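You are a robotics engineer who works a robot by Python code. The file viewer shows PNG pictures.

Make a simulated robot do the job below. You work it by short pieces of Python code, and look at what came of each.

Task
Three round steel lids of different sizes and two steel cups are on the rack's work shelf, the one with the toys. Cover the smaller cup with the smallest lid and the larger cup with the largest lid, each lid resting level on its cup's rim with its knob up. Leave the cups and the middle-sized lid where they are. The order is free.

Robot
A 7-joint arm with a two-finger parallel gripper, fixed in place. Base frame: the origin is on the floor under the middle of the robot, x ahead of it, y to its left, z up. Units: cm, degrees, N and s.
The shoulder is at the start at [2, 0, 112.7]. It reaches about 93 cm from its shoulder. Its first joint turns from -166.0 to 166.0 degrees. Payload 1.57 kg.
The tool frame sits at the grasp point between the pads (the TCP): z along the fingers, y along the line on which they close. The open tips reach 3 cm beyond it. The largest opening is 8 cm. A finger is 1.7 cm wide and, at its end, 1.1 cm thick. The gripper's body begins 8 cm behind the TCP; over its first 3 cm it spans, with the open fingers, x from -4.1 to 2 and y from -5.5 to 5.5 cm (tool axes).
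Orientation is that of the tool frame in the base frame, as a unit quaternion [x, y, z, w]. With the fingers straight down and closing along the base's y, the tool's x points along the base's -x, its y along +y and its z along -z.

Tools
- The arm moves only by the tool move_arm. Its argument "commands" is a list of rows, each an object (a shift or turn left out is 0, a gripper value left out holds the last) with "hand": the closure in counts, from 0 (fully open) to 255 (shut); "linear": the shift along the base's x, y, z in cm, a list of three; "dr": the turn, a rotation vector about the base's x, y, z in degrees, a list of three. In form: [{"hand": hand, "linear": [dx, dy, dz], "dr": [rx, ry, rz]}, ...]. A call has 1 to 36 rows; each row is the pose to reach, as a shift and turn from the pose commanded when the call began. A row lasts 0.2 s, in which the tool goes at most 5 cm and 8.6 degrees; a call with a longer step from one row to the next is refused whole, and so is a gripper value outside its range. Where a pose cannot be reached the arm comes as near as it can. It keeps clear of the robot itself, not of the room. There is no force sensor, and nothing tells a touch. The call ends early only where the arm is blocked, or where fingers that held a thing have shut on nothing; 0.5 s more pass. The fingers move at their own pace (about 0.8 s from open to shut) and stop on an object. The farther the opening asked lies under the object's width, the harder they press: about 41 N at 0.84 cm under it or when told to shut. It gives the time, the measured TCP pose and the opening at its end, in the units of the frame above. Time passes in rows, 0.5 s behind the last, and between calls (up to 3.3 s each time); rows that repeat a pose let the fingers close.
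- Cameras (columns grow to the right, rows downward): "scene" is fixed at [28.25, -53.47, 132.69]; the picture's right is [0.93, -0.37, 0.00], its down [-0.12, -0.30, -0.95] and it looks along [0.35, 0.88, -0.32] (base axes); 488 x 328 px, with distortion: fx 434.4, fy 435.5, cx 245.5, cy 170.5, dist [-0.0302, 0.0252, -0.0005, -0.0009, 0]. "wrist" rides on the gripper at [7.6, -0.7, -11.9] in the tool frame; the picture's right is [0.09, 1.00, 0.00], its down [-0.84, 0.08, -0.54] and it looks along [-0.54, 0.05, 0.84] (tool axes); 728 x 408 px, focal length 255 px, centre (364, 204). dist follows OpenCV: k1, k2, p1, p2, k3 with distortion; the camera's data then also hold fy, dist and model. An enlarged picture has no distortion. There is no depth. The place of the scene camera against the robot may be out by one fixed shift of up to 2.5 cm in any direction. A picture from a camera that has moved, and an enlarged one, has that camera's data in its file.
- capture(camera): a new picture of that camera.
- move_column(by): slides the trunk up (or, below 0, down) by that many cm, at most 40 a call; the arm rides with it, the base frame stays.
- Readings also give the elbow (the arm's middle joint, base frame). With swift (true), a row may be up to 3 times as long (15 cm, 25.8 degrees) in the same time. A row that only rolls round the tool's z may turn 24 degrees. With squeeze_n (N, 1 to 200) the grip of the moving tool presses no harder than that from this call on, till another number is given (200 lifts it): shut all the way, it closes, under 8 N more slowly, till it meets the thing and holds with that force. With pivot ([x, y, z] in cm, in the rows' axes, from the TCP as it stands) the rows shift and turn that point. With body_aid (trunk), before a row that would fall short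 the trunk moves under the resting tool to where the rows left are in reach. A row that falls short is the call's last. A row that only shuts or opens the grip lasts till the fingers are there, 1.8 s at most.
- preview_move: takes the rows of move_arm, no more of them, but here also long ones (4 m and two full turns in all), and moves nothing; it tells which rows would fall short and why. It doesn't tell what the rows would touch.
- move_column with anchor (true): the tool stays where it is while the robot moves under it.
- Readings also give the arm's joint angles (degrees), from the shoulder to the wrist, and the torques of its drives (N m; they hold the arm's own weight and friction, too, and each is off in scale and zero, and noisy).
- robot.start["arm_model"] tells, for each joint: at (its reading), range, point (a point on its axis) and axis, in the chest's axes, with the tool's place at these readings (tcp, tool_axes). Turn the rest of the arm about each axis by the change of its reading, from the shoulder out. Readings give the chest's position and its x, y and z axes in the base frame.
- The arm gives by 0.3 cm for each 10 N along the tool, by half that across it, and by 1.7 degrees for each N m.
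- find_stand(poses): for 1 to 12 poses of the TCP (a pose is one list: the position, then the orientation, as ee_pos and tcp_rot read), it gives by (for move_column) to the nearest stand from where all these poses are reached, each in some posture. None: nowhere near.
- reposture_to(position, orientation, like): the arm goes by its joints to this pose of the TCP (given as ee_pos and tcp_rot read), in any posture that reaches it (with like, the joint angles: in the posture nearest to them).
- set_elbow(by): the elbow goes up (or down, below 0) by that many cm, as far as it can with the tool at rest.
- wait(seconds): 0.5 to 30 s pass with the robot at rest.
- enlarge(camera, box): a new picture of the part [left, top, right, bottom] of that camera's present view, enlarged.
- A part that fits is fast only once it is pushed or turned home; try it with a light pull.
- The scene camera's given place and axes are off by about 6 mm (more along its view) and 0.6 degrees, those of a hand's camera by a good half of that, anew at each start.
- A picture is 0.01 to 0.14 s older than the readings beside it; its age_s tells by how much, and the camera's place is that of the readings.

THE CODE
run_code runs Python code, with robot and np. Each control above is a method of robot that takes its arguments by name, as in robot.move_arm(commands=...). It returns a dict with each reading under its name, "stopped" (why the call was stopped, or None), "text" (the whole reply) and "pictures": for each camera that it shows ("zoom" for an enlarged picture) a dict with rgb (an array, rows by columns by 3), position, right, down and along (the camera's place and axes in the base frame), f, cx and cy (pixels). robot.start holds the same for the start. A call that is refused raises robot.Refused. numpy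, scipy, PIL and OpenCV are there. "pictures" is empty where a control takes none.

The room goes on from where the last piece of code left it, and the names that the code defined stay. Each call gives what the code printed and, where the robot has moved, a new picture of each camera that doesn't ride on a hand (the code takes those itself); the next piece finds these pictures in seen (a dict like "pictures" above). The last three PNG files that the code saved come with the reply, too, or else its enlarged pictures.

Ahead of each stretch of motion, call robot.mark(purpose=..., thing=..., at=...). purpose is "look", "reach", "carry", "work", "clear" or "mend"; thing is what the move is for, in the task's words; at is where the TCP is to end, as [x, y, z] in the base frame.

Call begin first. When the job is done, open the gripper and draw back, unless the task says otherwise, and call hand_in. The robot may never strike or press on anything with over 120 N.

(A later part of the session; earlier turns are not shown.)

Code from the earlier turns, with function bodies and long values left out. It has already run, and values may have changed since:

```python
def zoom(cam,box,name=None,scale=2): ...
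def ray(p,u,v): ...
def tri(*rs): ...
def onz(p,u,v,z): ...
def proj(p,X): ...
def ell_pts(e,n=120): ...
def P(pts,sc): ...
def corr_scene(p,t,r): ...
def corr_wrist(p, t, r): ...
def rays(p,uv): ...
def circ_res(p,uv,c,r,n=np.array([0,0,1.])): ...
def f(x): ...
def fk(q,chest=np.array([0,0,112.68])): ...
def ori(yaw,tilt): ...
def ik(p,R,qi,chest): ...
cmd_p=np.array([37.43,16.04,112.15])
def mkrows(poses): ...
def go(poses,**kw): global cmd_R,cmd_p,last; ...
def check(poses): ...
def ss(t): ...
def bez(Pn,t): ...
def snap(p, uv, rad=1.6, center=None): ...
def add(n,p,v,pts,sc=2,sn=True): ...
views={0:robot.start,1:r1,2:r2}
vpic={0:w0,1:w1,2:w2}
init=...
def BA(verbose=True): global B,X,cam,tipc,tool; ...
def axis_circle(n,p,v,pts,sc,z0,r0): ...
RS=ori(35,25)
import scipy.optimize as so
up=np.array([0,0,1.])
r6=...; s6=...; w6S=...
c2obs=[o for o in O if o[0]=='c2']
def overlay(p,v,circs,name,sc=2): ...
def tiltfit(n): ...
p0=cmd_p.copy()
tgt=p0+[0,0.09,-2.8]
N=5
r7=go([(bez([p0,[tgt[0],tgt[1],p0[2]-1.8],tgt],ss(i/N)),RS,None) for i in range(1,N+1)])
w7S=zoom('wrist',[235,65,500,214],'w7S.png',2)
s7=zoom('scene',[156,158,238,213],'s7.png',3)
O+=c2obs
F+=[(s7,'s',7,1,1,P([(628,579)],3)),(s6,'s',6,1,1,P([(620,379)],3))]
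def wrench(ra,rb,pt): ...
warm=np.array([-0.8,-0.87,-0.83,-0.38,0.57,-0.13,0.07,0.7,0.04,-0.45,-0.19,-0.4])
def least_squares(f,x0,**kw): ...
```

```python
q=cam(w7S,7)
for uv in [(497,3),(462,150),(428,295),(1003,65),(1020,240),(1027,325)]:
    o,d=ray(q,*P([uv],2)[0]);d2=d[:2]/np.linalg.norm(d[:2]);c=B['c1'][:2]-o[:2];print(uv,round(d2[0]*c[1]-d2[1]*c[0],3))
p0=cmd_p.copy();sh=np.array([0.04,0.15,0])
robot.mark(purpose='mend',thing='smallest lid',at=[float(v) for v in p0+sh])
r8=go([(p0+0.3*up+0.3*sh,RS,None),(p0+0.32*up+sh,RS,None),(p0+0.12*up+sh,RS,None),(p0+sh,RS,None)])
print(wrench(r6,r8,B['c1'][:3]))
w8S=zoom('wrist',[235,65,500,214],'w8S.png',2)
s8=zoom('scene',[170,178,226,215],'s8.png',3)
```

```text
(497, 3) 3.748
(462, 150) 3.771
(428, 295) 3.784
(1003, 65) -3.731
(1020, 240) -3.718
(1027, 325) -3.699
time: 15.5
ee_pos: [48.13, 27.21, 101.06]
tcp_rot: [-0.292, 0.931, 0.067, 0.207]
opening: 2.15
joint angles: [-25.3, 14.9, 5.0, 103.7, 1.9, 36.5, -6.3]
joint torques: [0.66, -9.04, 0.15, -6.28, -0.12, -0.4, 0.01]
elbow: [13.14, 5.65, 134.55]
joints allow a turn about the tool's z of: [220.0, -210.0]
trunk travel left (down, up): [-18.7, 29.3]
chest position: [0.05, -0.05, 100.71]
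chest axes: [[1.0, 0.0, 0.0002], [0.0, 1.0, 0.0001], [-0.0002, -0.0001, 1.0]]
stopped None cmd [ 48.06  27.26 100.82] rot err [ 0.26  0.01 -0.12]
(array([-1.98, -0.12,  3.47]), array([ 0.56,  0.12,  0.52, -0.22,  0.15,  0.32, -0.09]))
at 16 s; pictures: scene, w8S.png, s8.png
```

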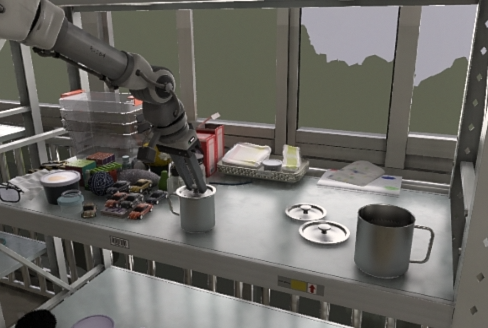

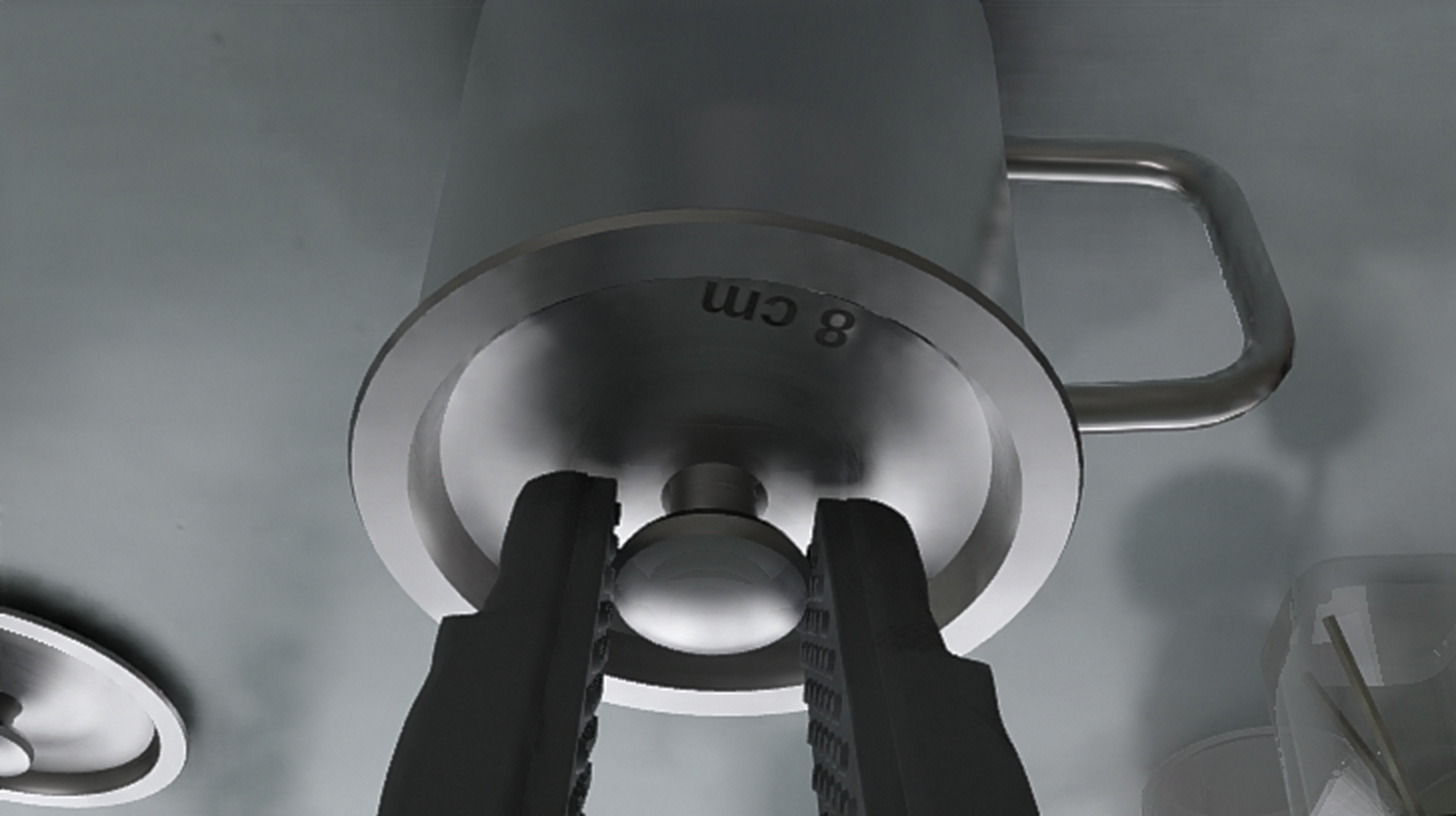

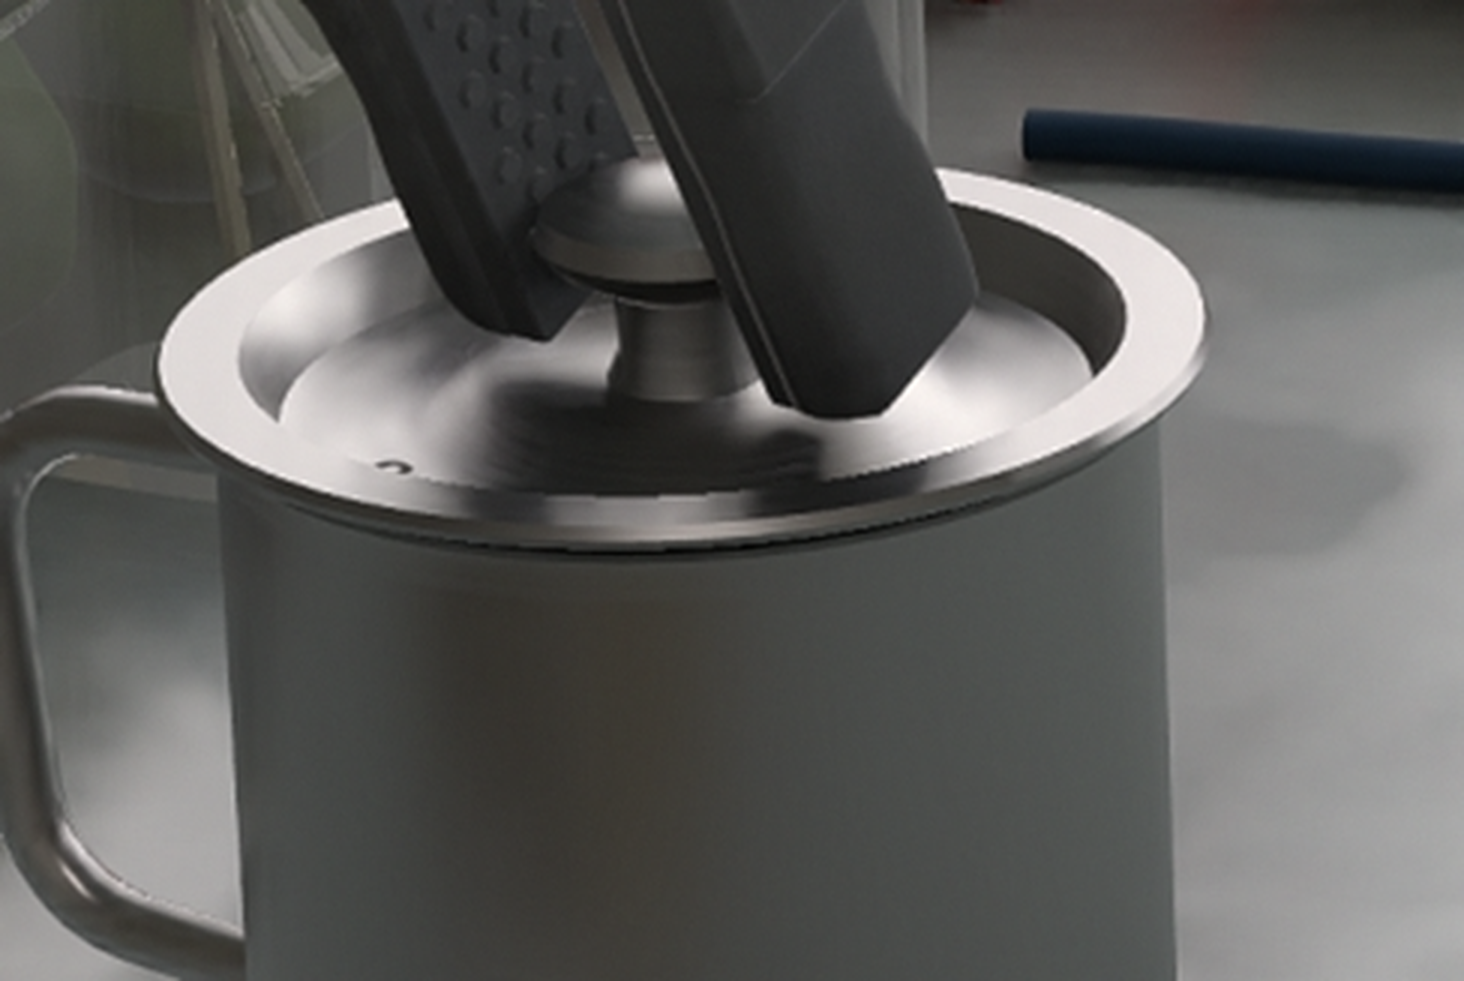

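```python
def lidfit(ol,c0,r=None):
    oo=[(cam(p,v),snap(p,P(pts,sc))) for p,v,pts,sc in ol]
    def g(y):
        nn=np.r_[np.radians(y[3:5]),1];nn/=np.linalg.norm(nn)
        return np.concatenate([circ_res(q,uv,y[:3],y[5] if r is None else r,nn) for q,uv in oo])
    s=so.least_squares(g,np.r_[c0[:3],0,0,c0[3]]);return s.x,np.sqrt(np.mean(s.fun**2))
p0=cmd_p.copy()
robot.mark(purpose='carry',thing='smallest lid',at=[float(v) for v in p0-0.2*up])
r9=go([(p0-0.12*up,RS,None),(p0-0.2*up,RS,None)])
print(wrench(r6,r9,B['c1'][:3]))
s9=zoom('scene',[170,178,226,215],'s9.png',3)
w9S=zoom('wrist',[235,65,500,214],'w9S.png',2)
```

```text
time: 16.1
ee_pos: [48.13, 27.16, 101.02]
tcp_rot: [-0.292, 0.931, 0.066, 0.208]
opening: 2.15
joint angles: [-25.3, 14.9, 4.9, 103.8, 1.8, 36.3, -6.3]
joint torques: [0.63, -7.86, 0.15, -5.02, -0.08, -0.4, 0.01]
elbow: [13.14, 5.65, 134.55]
joints allow a turn about the tool's z of: [220.0, -210.0]
trunk travel left (down, up): [-18.7, 29.3]
chest position: [0.03, -0.06, 100.72]
chest axes: [[1.0, 0.0, 0.0005], [0.0, 1.0, 0.0002], [-0.0005, -0.0002, 1.0]]
stopped None cmd [ 48.06  27.26 100.62] rot err [ 0.19 -0.13 -0.15]
(array([-1.75, -0.07,  5.82]), array([ 0.57,  0.02,  0.52, -0.02,  0.2 ,  0.03, -0.09]))
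at 16 s; pictures: scene, s9.png, w9S.png
```

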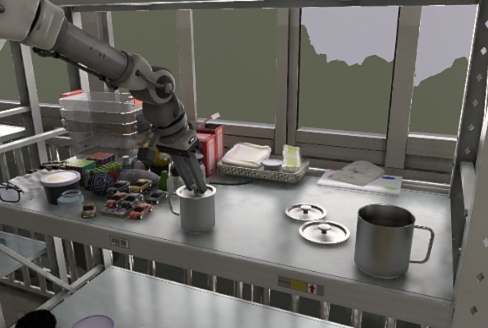

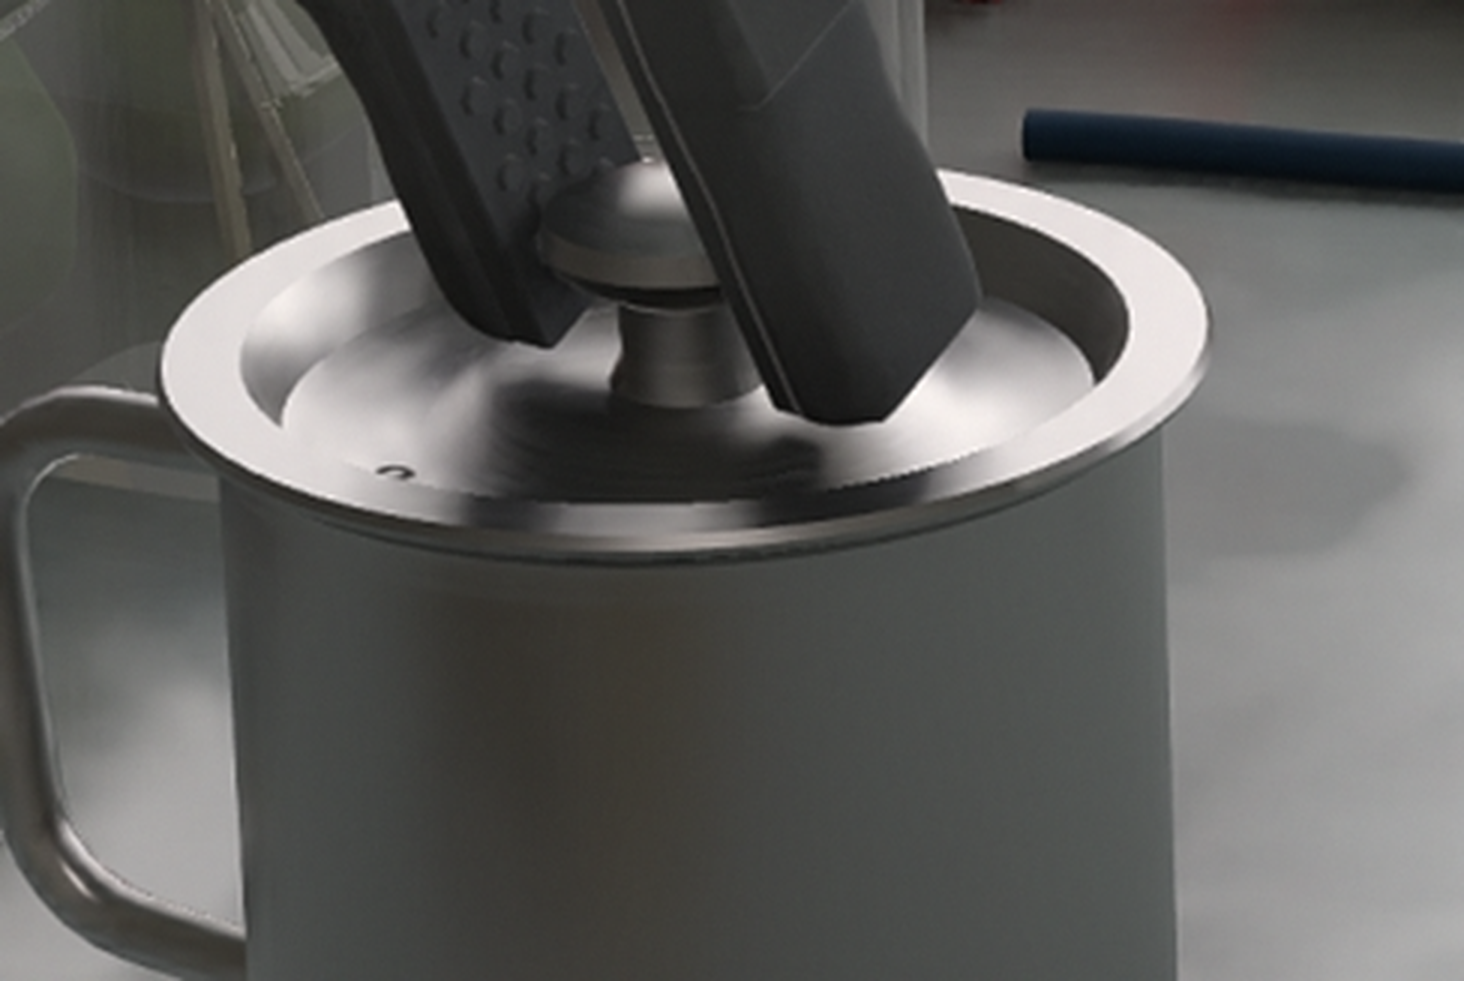

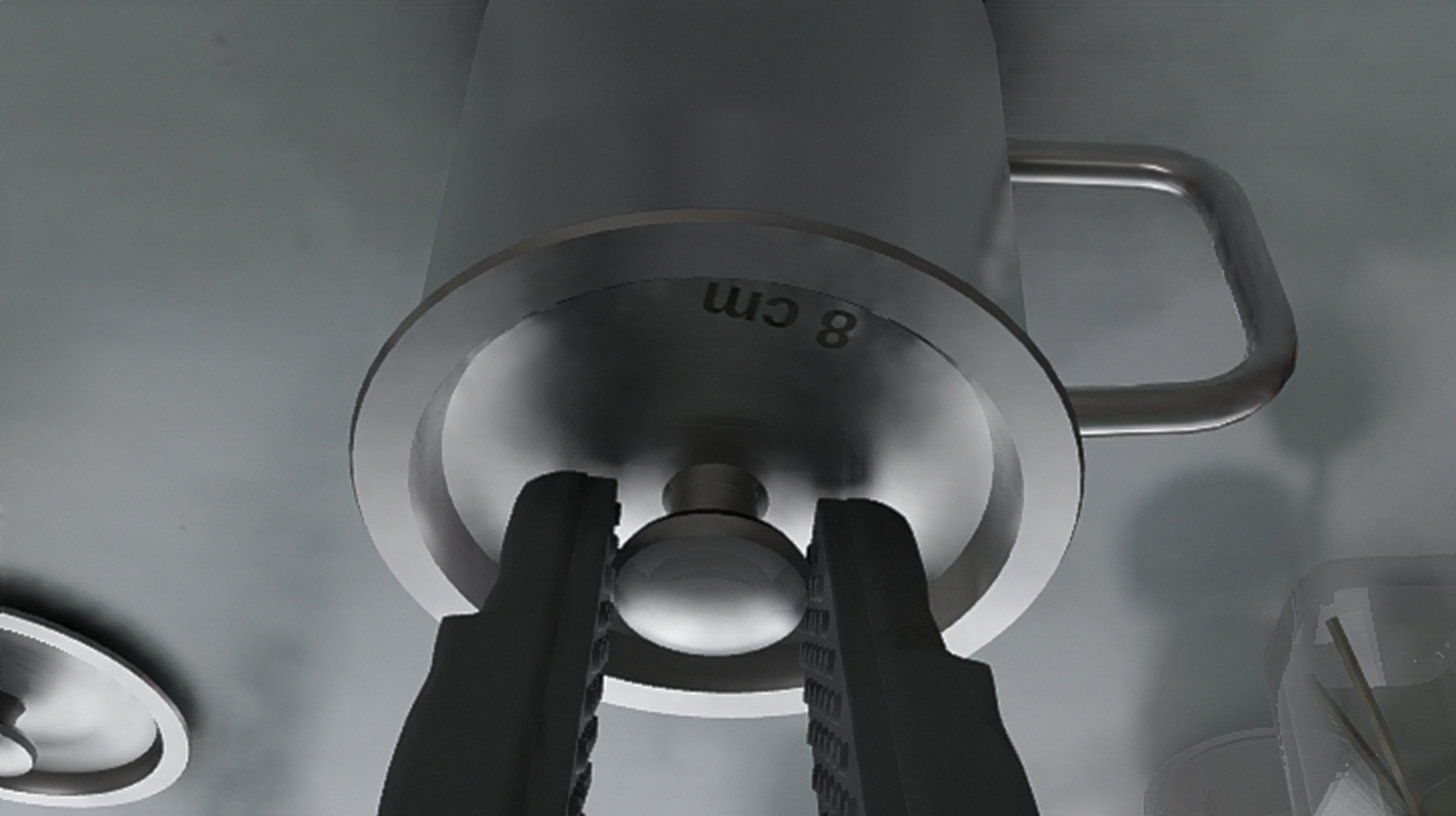

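```python
ft=lidfit([(s9,'s',[(162,372),(230,270),(390,203),(960,170),(1120,215),(1208,325),(1130,430),(930,508),(660,542),(400,520),(230,457)],3)],B['S4'],4.15)
print(ft)
ft=lidfit([(s9,'s',[(162,372),(230,270),(390,203),(960,170),(1120,215),(1208,325),(1130,430),(930,508),(660,542),(400,520),(230,457)],3),
 (w9S,None,[(353,455),(388,353),(520,255),(700,222),(880,251),(1010,334),(1081,470),(1050,575),(980,640),(780,715),(640,713),(410,587)],2)],B['S4'],4.15)
print(ft)
if np.hypot(*ft[0][3:5])<1.5:
    p0=cmd_p.copy()
    robot.mark(purpose='clear',thing='smallest lid',at=[float(v) for v in p0+3.6*up])
    r10=go([(p0+0.2*up,RS,140),(p0+0.35*up,RS,140)])
    s10=zoom('scene',[170,178,226,215],'s10.png',3)
    w10=zoom('wrist',[235,65,500,214],'w10.png',2)
```

```text
(array([48.75, 27.89, 98.04,  0.06, -0.11,  4.07]), np.float64(0.8251058219738447))
(array([48.68, 27.56, 98.16,  0.28,  0.27,  4.07]), np.float64(1.1965943054339303))
time: 16.8
ee_pos: [48.06, 27.13, 101.02]
tcp_rot: [-0.292, 0.932, 0.065, 0.206]
opening: 3.67
joint angles: [-25.5, 14.9, 4.8, 103.7, 1.5, 36.6, -6.0]
joint torques: [0.4, -10.68, 0.58, -6.21, 0.04, -0.44, 0.04]
elbow: [12.81, 5.58, 134.69]
joints allow a turn about the tool's z of: [220.0, -210.0]
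trunk travel left (down, up): [-18.7, 29.3]
chest position: [0.06, -0.04, 100.7]
chest axes: [[1.0, 0.0, 0.0], [0.0, 1.0, 0.0], [0.0, 0.0, 1.0]]
stopped None cmd [ 48.06  27.26 100.97] rot err [ 0.01  0.07 -0.2 ]
at 17 s; pictures: scene, s10.png, w10.png
```

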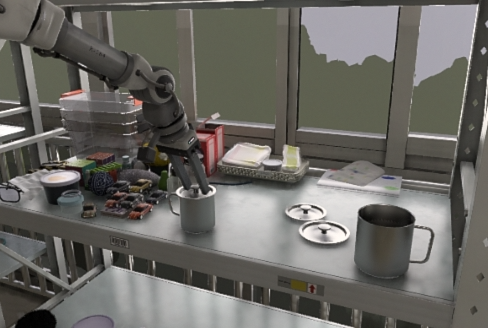

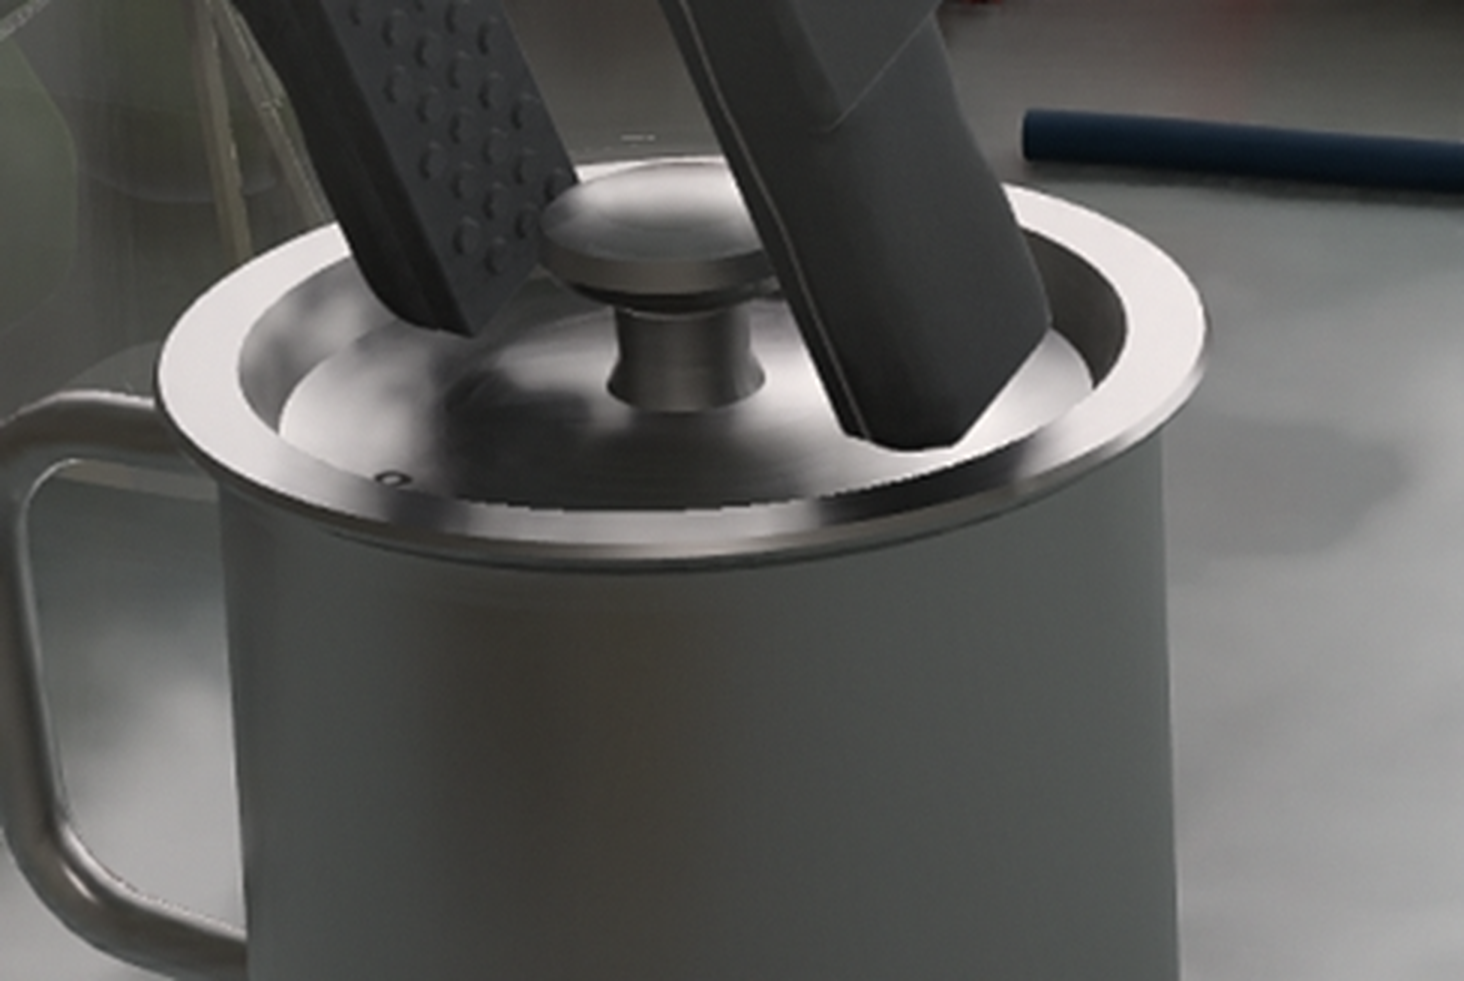

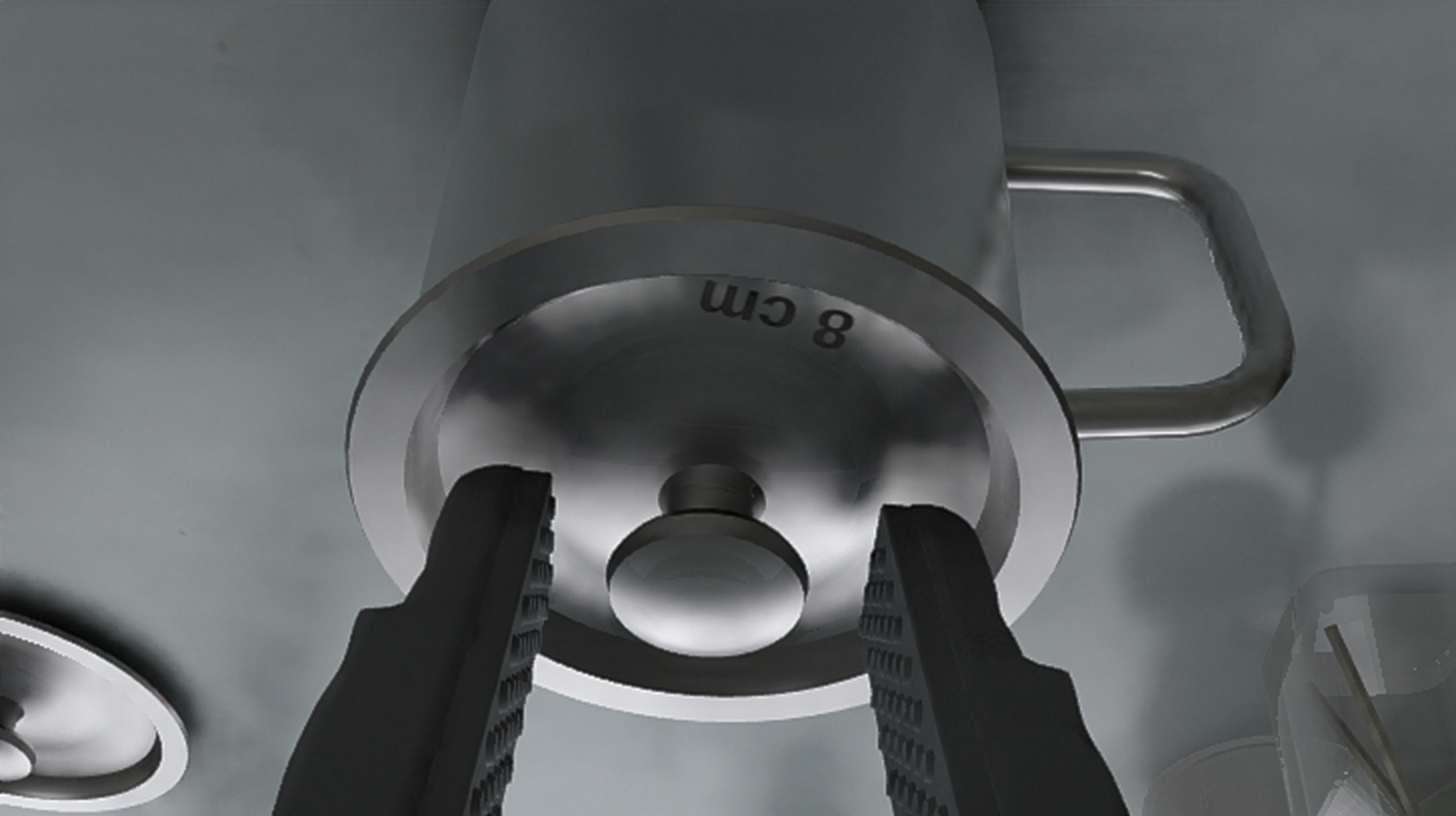

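```python
RL=ori(15,25)
gL0=np.r_[B['L'][:2],91.65]-RL.apply([0,0,2.2])
preL=gL0+[-0.8,0.2,5.0]
p0=cmd_p.copy();N=14
poses=[(bez([p0,p0+4.5*up,p0+[1,-1,5],preL+[-6,3,5],preL+[-.6,.2,2],preL],ss(i/N)),ori(35-20*ss((i/N-.15)/.75),25),140-12*ss((i/N-.3)/.3)) for i in range(1,N+1)]
check(poses);print(robot.preview_move(commands=mkrows(poses))['text'])
if max(np.linalg.norm(a[0]-b[0]) for a,b in zip(poses,poses[1:]))>4.9:
    N=16
    poses=[(bez([p0,p0+4.5*up,p0+[1,-1,5],preL+[-6,3,5],preL+[-.6,.2,2],preL],ss(i/N)),ori(35-20*ss((i/N-.15)/.75),25),140-12*ss((i/N-.3)/.3)) for i in range(1,N+1)]
robot.mark(purpose='reach',thing='largest lid',at=[float(v) for v in gL0])
r11=go(poses)
w11L=zoom('wrist',[235,45,500,194],'w11L.png',2)
w11c=zoom('wrist',[0,120,300,288],'w11c.png',2)
s11=zoom('scene',[285,175,435,276],'s11.png',3)
```

```text
[ 48.07  27.26 101.29] step 0.3 0.0 tip [49.1  27.99 98.57] cam [ 37.81  19.22 109.57] beam 10.8
[ 48.11  27.22 102.1 ] step 0.8 0.0 tip [49.15 27.95 99.38] cam [ 37.85  19.18 110.37] beam 10.3
[ 48.38  27.03 103.09] step 1.0 0.4 tip [ 49.43  27.75 100.37] cam [ 38.06  19.06 111.37] beam 9.5
[ 49.2   26.47 103.96] step 1.3 1.3 tip [ 50.26  27.17 101.24] cam [ 38.7   18.75 112.24] beam 8.7
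[ 50.93  25.35 104.46] step 2.1 2.0 tip [ 52.02  26.01 101.74] cam [ 40.17  17.99 112.73] beam 8.2
[ 53.73  23.59 104.45] step 3.3 2.5 tip [ 54.84  24.2  101.73] cam [ 42.66  16.71 112.73] beam 7.9
[ 57.36  21.37 103.95] step 4.3 2.8 tip [ 58.5   21.93 101.23] cam [ 45.96  15.03 112.22] beam 8.0
[ 61.24  19.04 103.07] step 4.6 2.8 tip [ 62.41  19.54 100.35] cam [ 49.55  13.28 111.34] beam 8.4
[ 64.72  17.01 101.98] step 4.2 2.7 tip [65.91 17.45 99.26] cam [ 52.77  11.81 110.26] beam 9.2
[ 67.31  15.54 100.89] step 3.2 2.4 tip [68.52 15.94 98.17] cam [ 55.16  10.84 109.16] beam 10.0
[68.89 14.69 99.94] step 2.0 1.8 tip [70.1  15.04 97.22] cam [ 56.59  10.37 108.21] beam 10.7
[69.64 14.3  99.23] step 1.1 1.1 tip [70.87 14.64 96.51] cam [ 57.26  10.22 107.5 ] beam 11.2
[69.91 14.18 98.79] step 0.5 0.2 tip [71.13 14.51 96.07] cam [ 57.52  10.14 107.07] beam 11.5
[69.96 14.16 98.64] step 0.2 0.0 tip [71.19 14.49 95.92] cam [ 57.57  10.12 106.92] beam 11.6
every row is in reach
time: 19.9
ee_pos: [69.87, 14.09, 98.61]
tcp_rot: [-0.129, 0.968, 0.028, 0.213]
opening: 3.94
joint angles: [-12.3, 41.4, -2.1, 65.3, 4.2, 48.6, -6.2]
joint torques: [0.04, -16.2, -0.13, -7.33, -0.03, -0.64, 0.03]
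elbow: [27.94, 5.54, 125.39]
joints allow a turn about the tool's z of: [200.0, -190.0]
trunk travel left (down, up): [-18.7, 29.3]
chest position: [0.06, -0.04, 100.71]
chest axes: [[1.0, 0.0, 0.0], [0.0, 1.0, 0.0], [0.0, 0.0, 1.0]]
stopped None cmd [69.96 14.16 98.64] rot err [-0.09  0.17  0.17]
at 20 s; pictures: scene, w11L.png, w11c.png, s11.png
```

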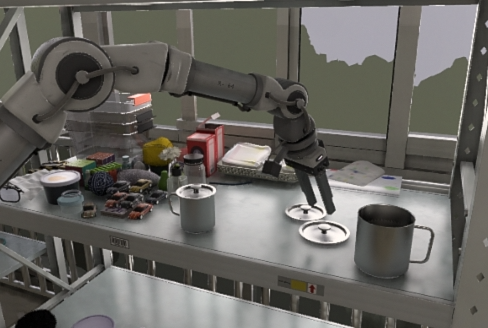

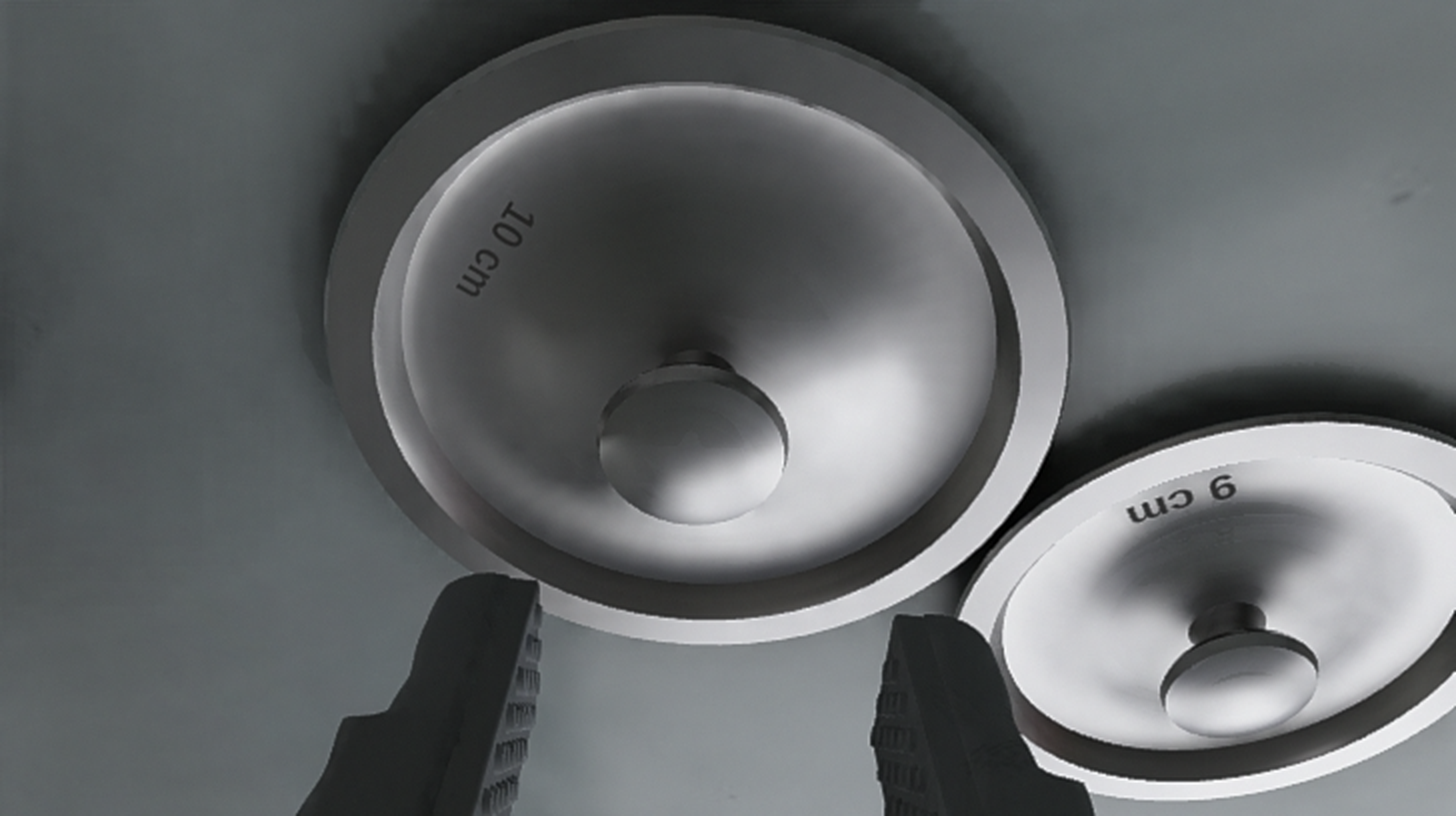

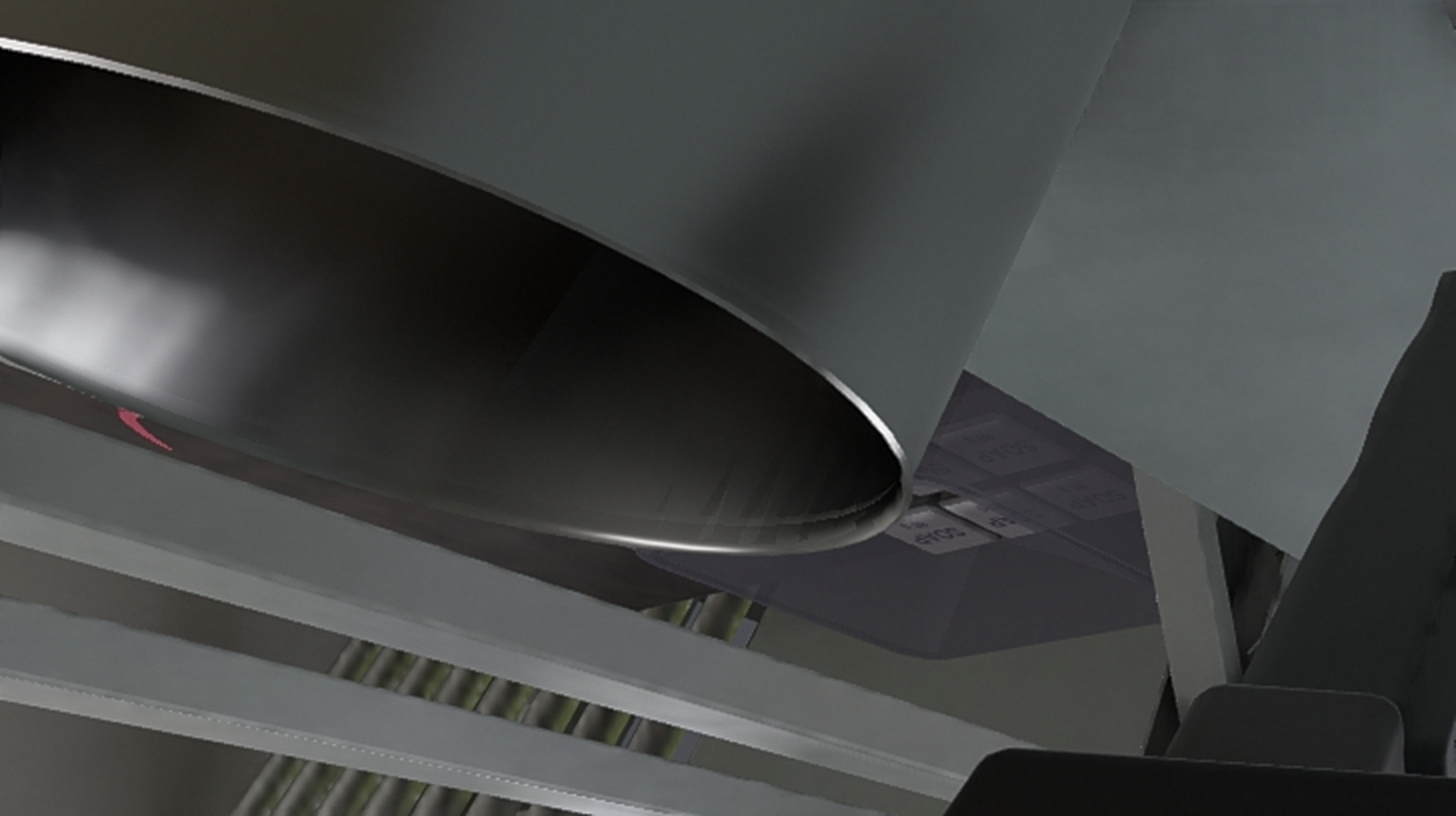

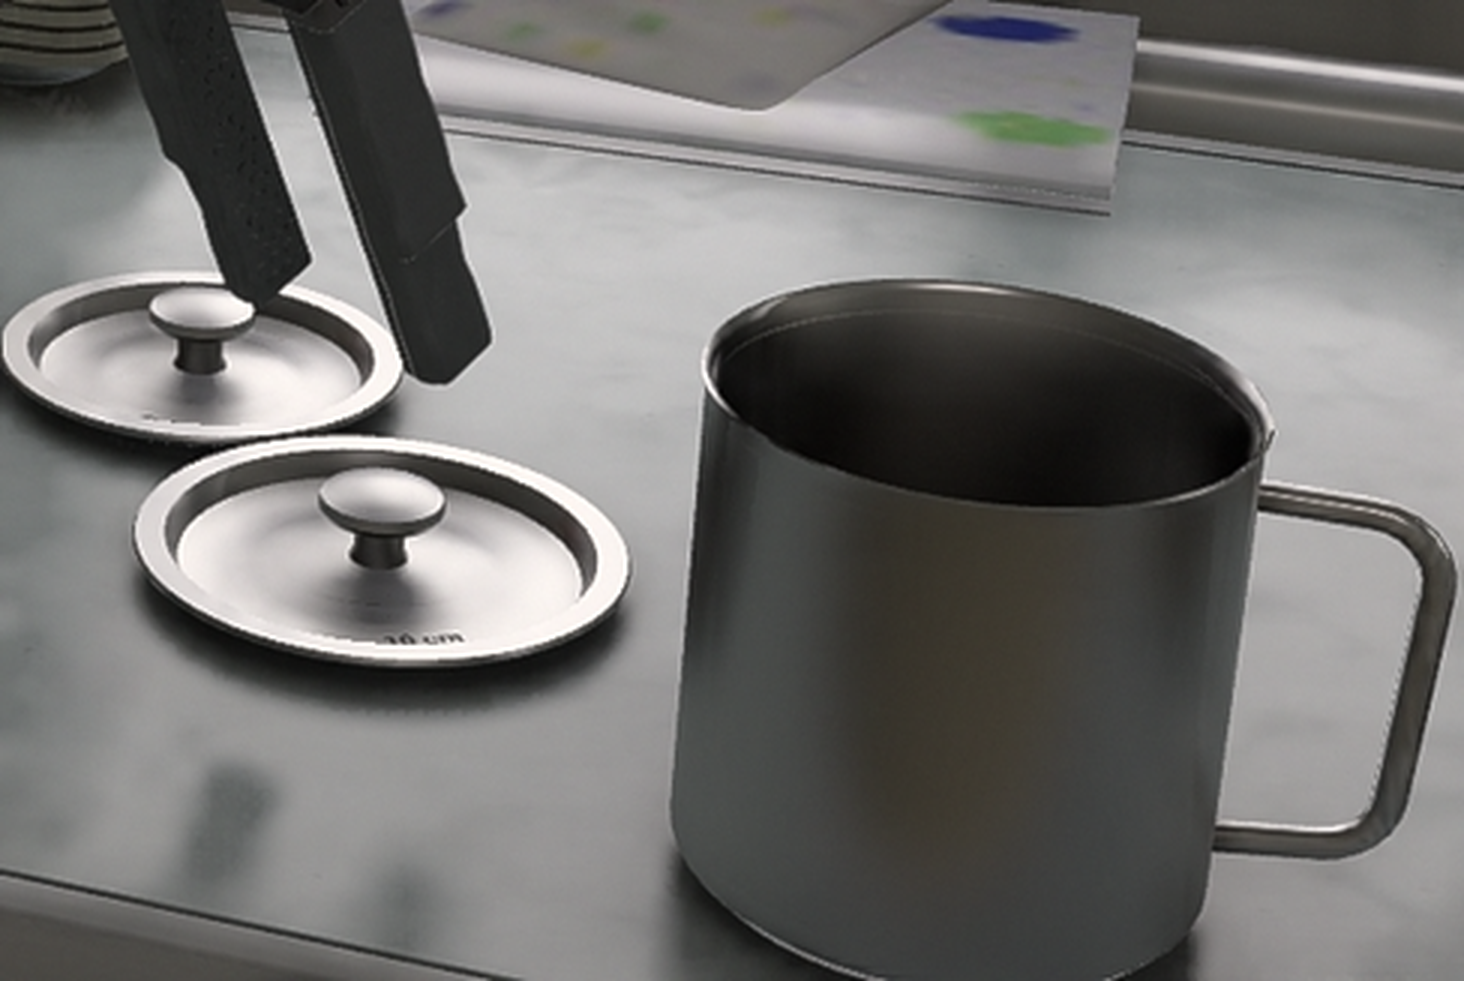

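```python
O=[o for o in O if o[0]!='S4'];del init['S4']
views[11]=r11;vpic[11]=w11L
add('L',w11L,11,[(327,320),(365,190),(490,75),(680,27),(870,68),(1010,185),(1067,350),(1035,470),(930,585),(820,632),(715,645),(590,626),(420,515),(355,425)])
add('M',w11L,11,[(965,605),(1030,522),(1160,450),(1320,421),(1440,441),(1440,723),(1320,781),(1180,800),(1100,792)])
add('c2',w11c,11,[(5,37),(150,69),(300,114),(500,189),(700,286),(830,371),(895,435),(912,485),(880,533),(780,555),(650,550),(500,525),(300,472),(120,409),(5,362)],sn=False)
add('c2',s11,'s',[(702,365),(740,311),(830,283),(930,278),(1080,296),(1200,345),(1274,425),(1230,480),(1080,511),(920,495),(780,446),(720,405)],3,sn=False)
F+=[(s11,'s',11,1,1,P([(262,306)],3)),(s11,'s',11,-1,1,P([(313,262)],3))]
BA()
print('knob top edge',axis_circle('L',w11L,11,[(600,450),(692,380),(785,455),(695,524),(627,502),(760,504)],2,1,1.3))
print('stem foot',axis_circle('L',w11L,11,[(660,364),(695,349),(733,367)],2,-.3,.6))
overlay(w11c,11,[B['c2']],'o1.png');overlay(s11,'s',[B['L'],B['c2']],'o2.png',3);overlay(w11L,11,[B['L'],B['M']],'o3.png')
```

```text
cost 184.52169888644892 scene [-0.78 -1.07 -0.91 -0.27  0.59 -0.11] wrist [ 0.06  0.71 -0.   -0.44 -0.17 -0.35] tip [0.83 0.09 2.96]
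0 [ 0.05  0.05 -0.05 -0.02  0.    0.07] [ 37.37  16.06 124.12]
1 [ 0.09 -0.    0.08  0.02 -0.01 -0.05] [ 37.31  16.   112.19]
2 [ 0.04 -0.06 -0.02 -0.01 -0.03  0.  ] [65.14 30.27 98.4 ]
3 [ 0.09 -0.01  0.13  0.02 -0.13  0.  ] [66.13 31.58 93.54]
4 [-0.04  0.11 -0.05  0.01  0.05  0.02] [60.74 37.31 93.41]
6 [ 0.06 -0.03  0.08  0.01 -0.03 -0.01] [ 48.04  27.02 103.63]
7 [ 0.06  0.04 -0.04 -0.   -0.    0.  ] [ 47.99  27.03 101.15]
11 [-0.08  0.01  0.04  0.01  0.05 -0.03] [69.81 14.05 98.63]
S [66.89 31.85 90.55  4.16] [0.06 0.05 0.1  0.01]
M [72.99 24.23 90.63  4.66] [0.06 0.05 0.1  0.01]
L [71.74 14.19 90.58  5.17] [0.07 0.05 0.1  0.01]
c1 [48.71 27.59 97.75  3.85] [0.04 0.04 0.1  0.01]
c2 [74.84 -0.11 99.85  4.87] [0.09 0.07 0.1  0.02]
S2 [61.45 37.79 90.56  4.16] [0.06 0.08 0.11 0.02]
S3 [ 48.72  27.49 100.79   4.14] [0.04 0.05 0.09 0.02]
[('S', 's', 1.5), ('S', 0, 0.4), ('M', 's', 1.4), ('M', 0, 1.4), ('L', 's', 1.2), ('L', 0, 1.7), ('c1', 's', 0.5), ('c1', 0, 0.7), ('S', 1, 0.9), ('c1', 1, 0.9), ('S', 2, 0.9), ('M', 2, 1.9), ('L', 2, 2.3), ('S2', 3, 1.0), ('S2', 's', 0.9), ('M', 3, 2.8), ('S2', 4, 0.8), ('S3', 6, 1.3), ('S3', 's', 0.7), ('c1', 6, 0.3), ('c1', 's', 0.6), ('c2', 's', 0.7), ('L', 11, 2.8), ('M', 11, 2.1), ('c2', 11, 0.7), ('c2', 's', 0.5)]
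[[ 0.2  -0.33 -0.03 -0.27 -0.05  0.11 -0.4  -0.28  0.43  1.46  0.55 -0.63
   0.13 -0.2   0.17 -0.43 -0.03  0.31 -0.53 -0.27]
 [-0.13 -0.27 -0.43  0.19  0.   -0.24  0.07 -0.67 -0.1  -0.14  0.09  0.41
  -0.02  0.16 -0.04 -0.36 -0.3   0.07  0.2  -0.8 ]]
knob top edge (array([1.11, 1.28]), np.float64(0.7531017114747871))
stem foot (array([-0.33,  0.65]), np.float64(0.9974783049838801))
at 20 s; pictures: o1.png, o2.png, o3.png
```

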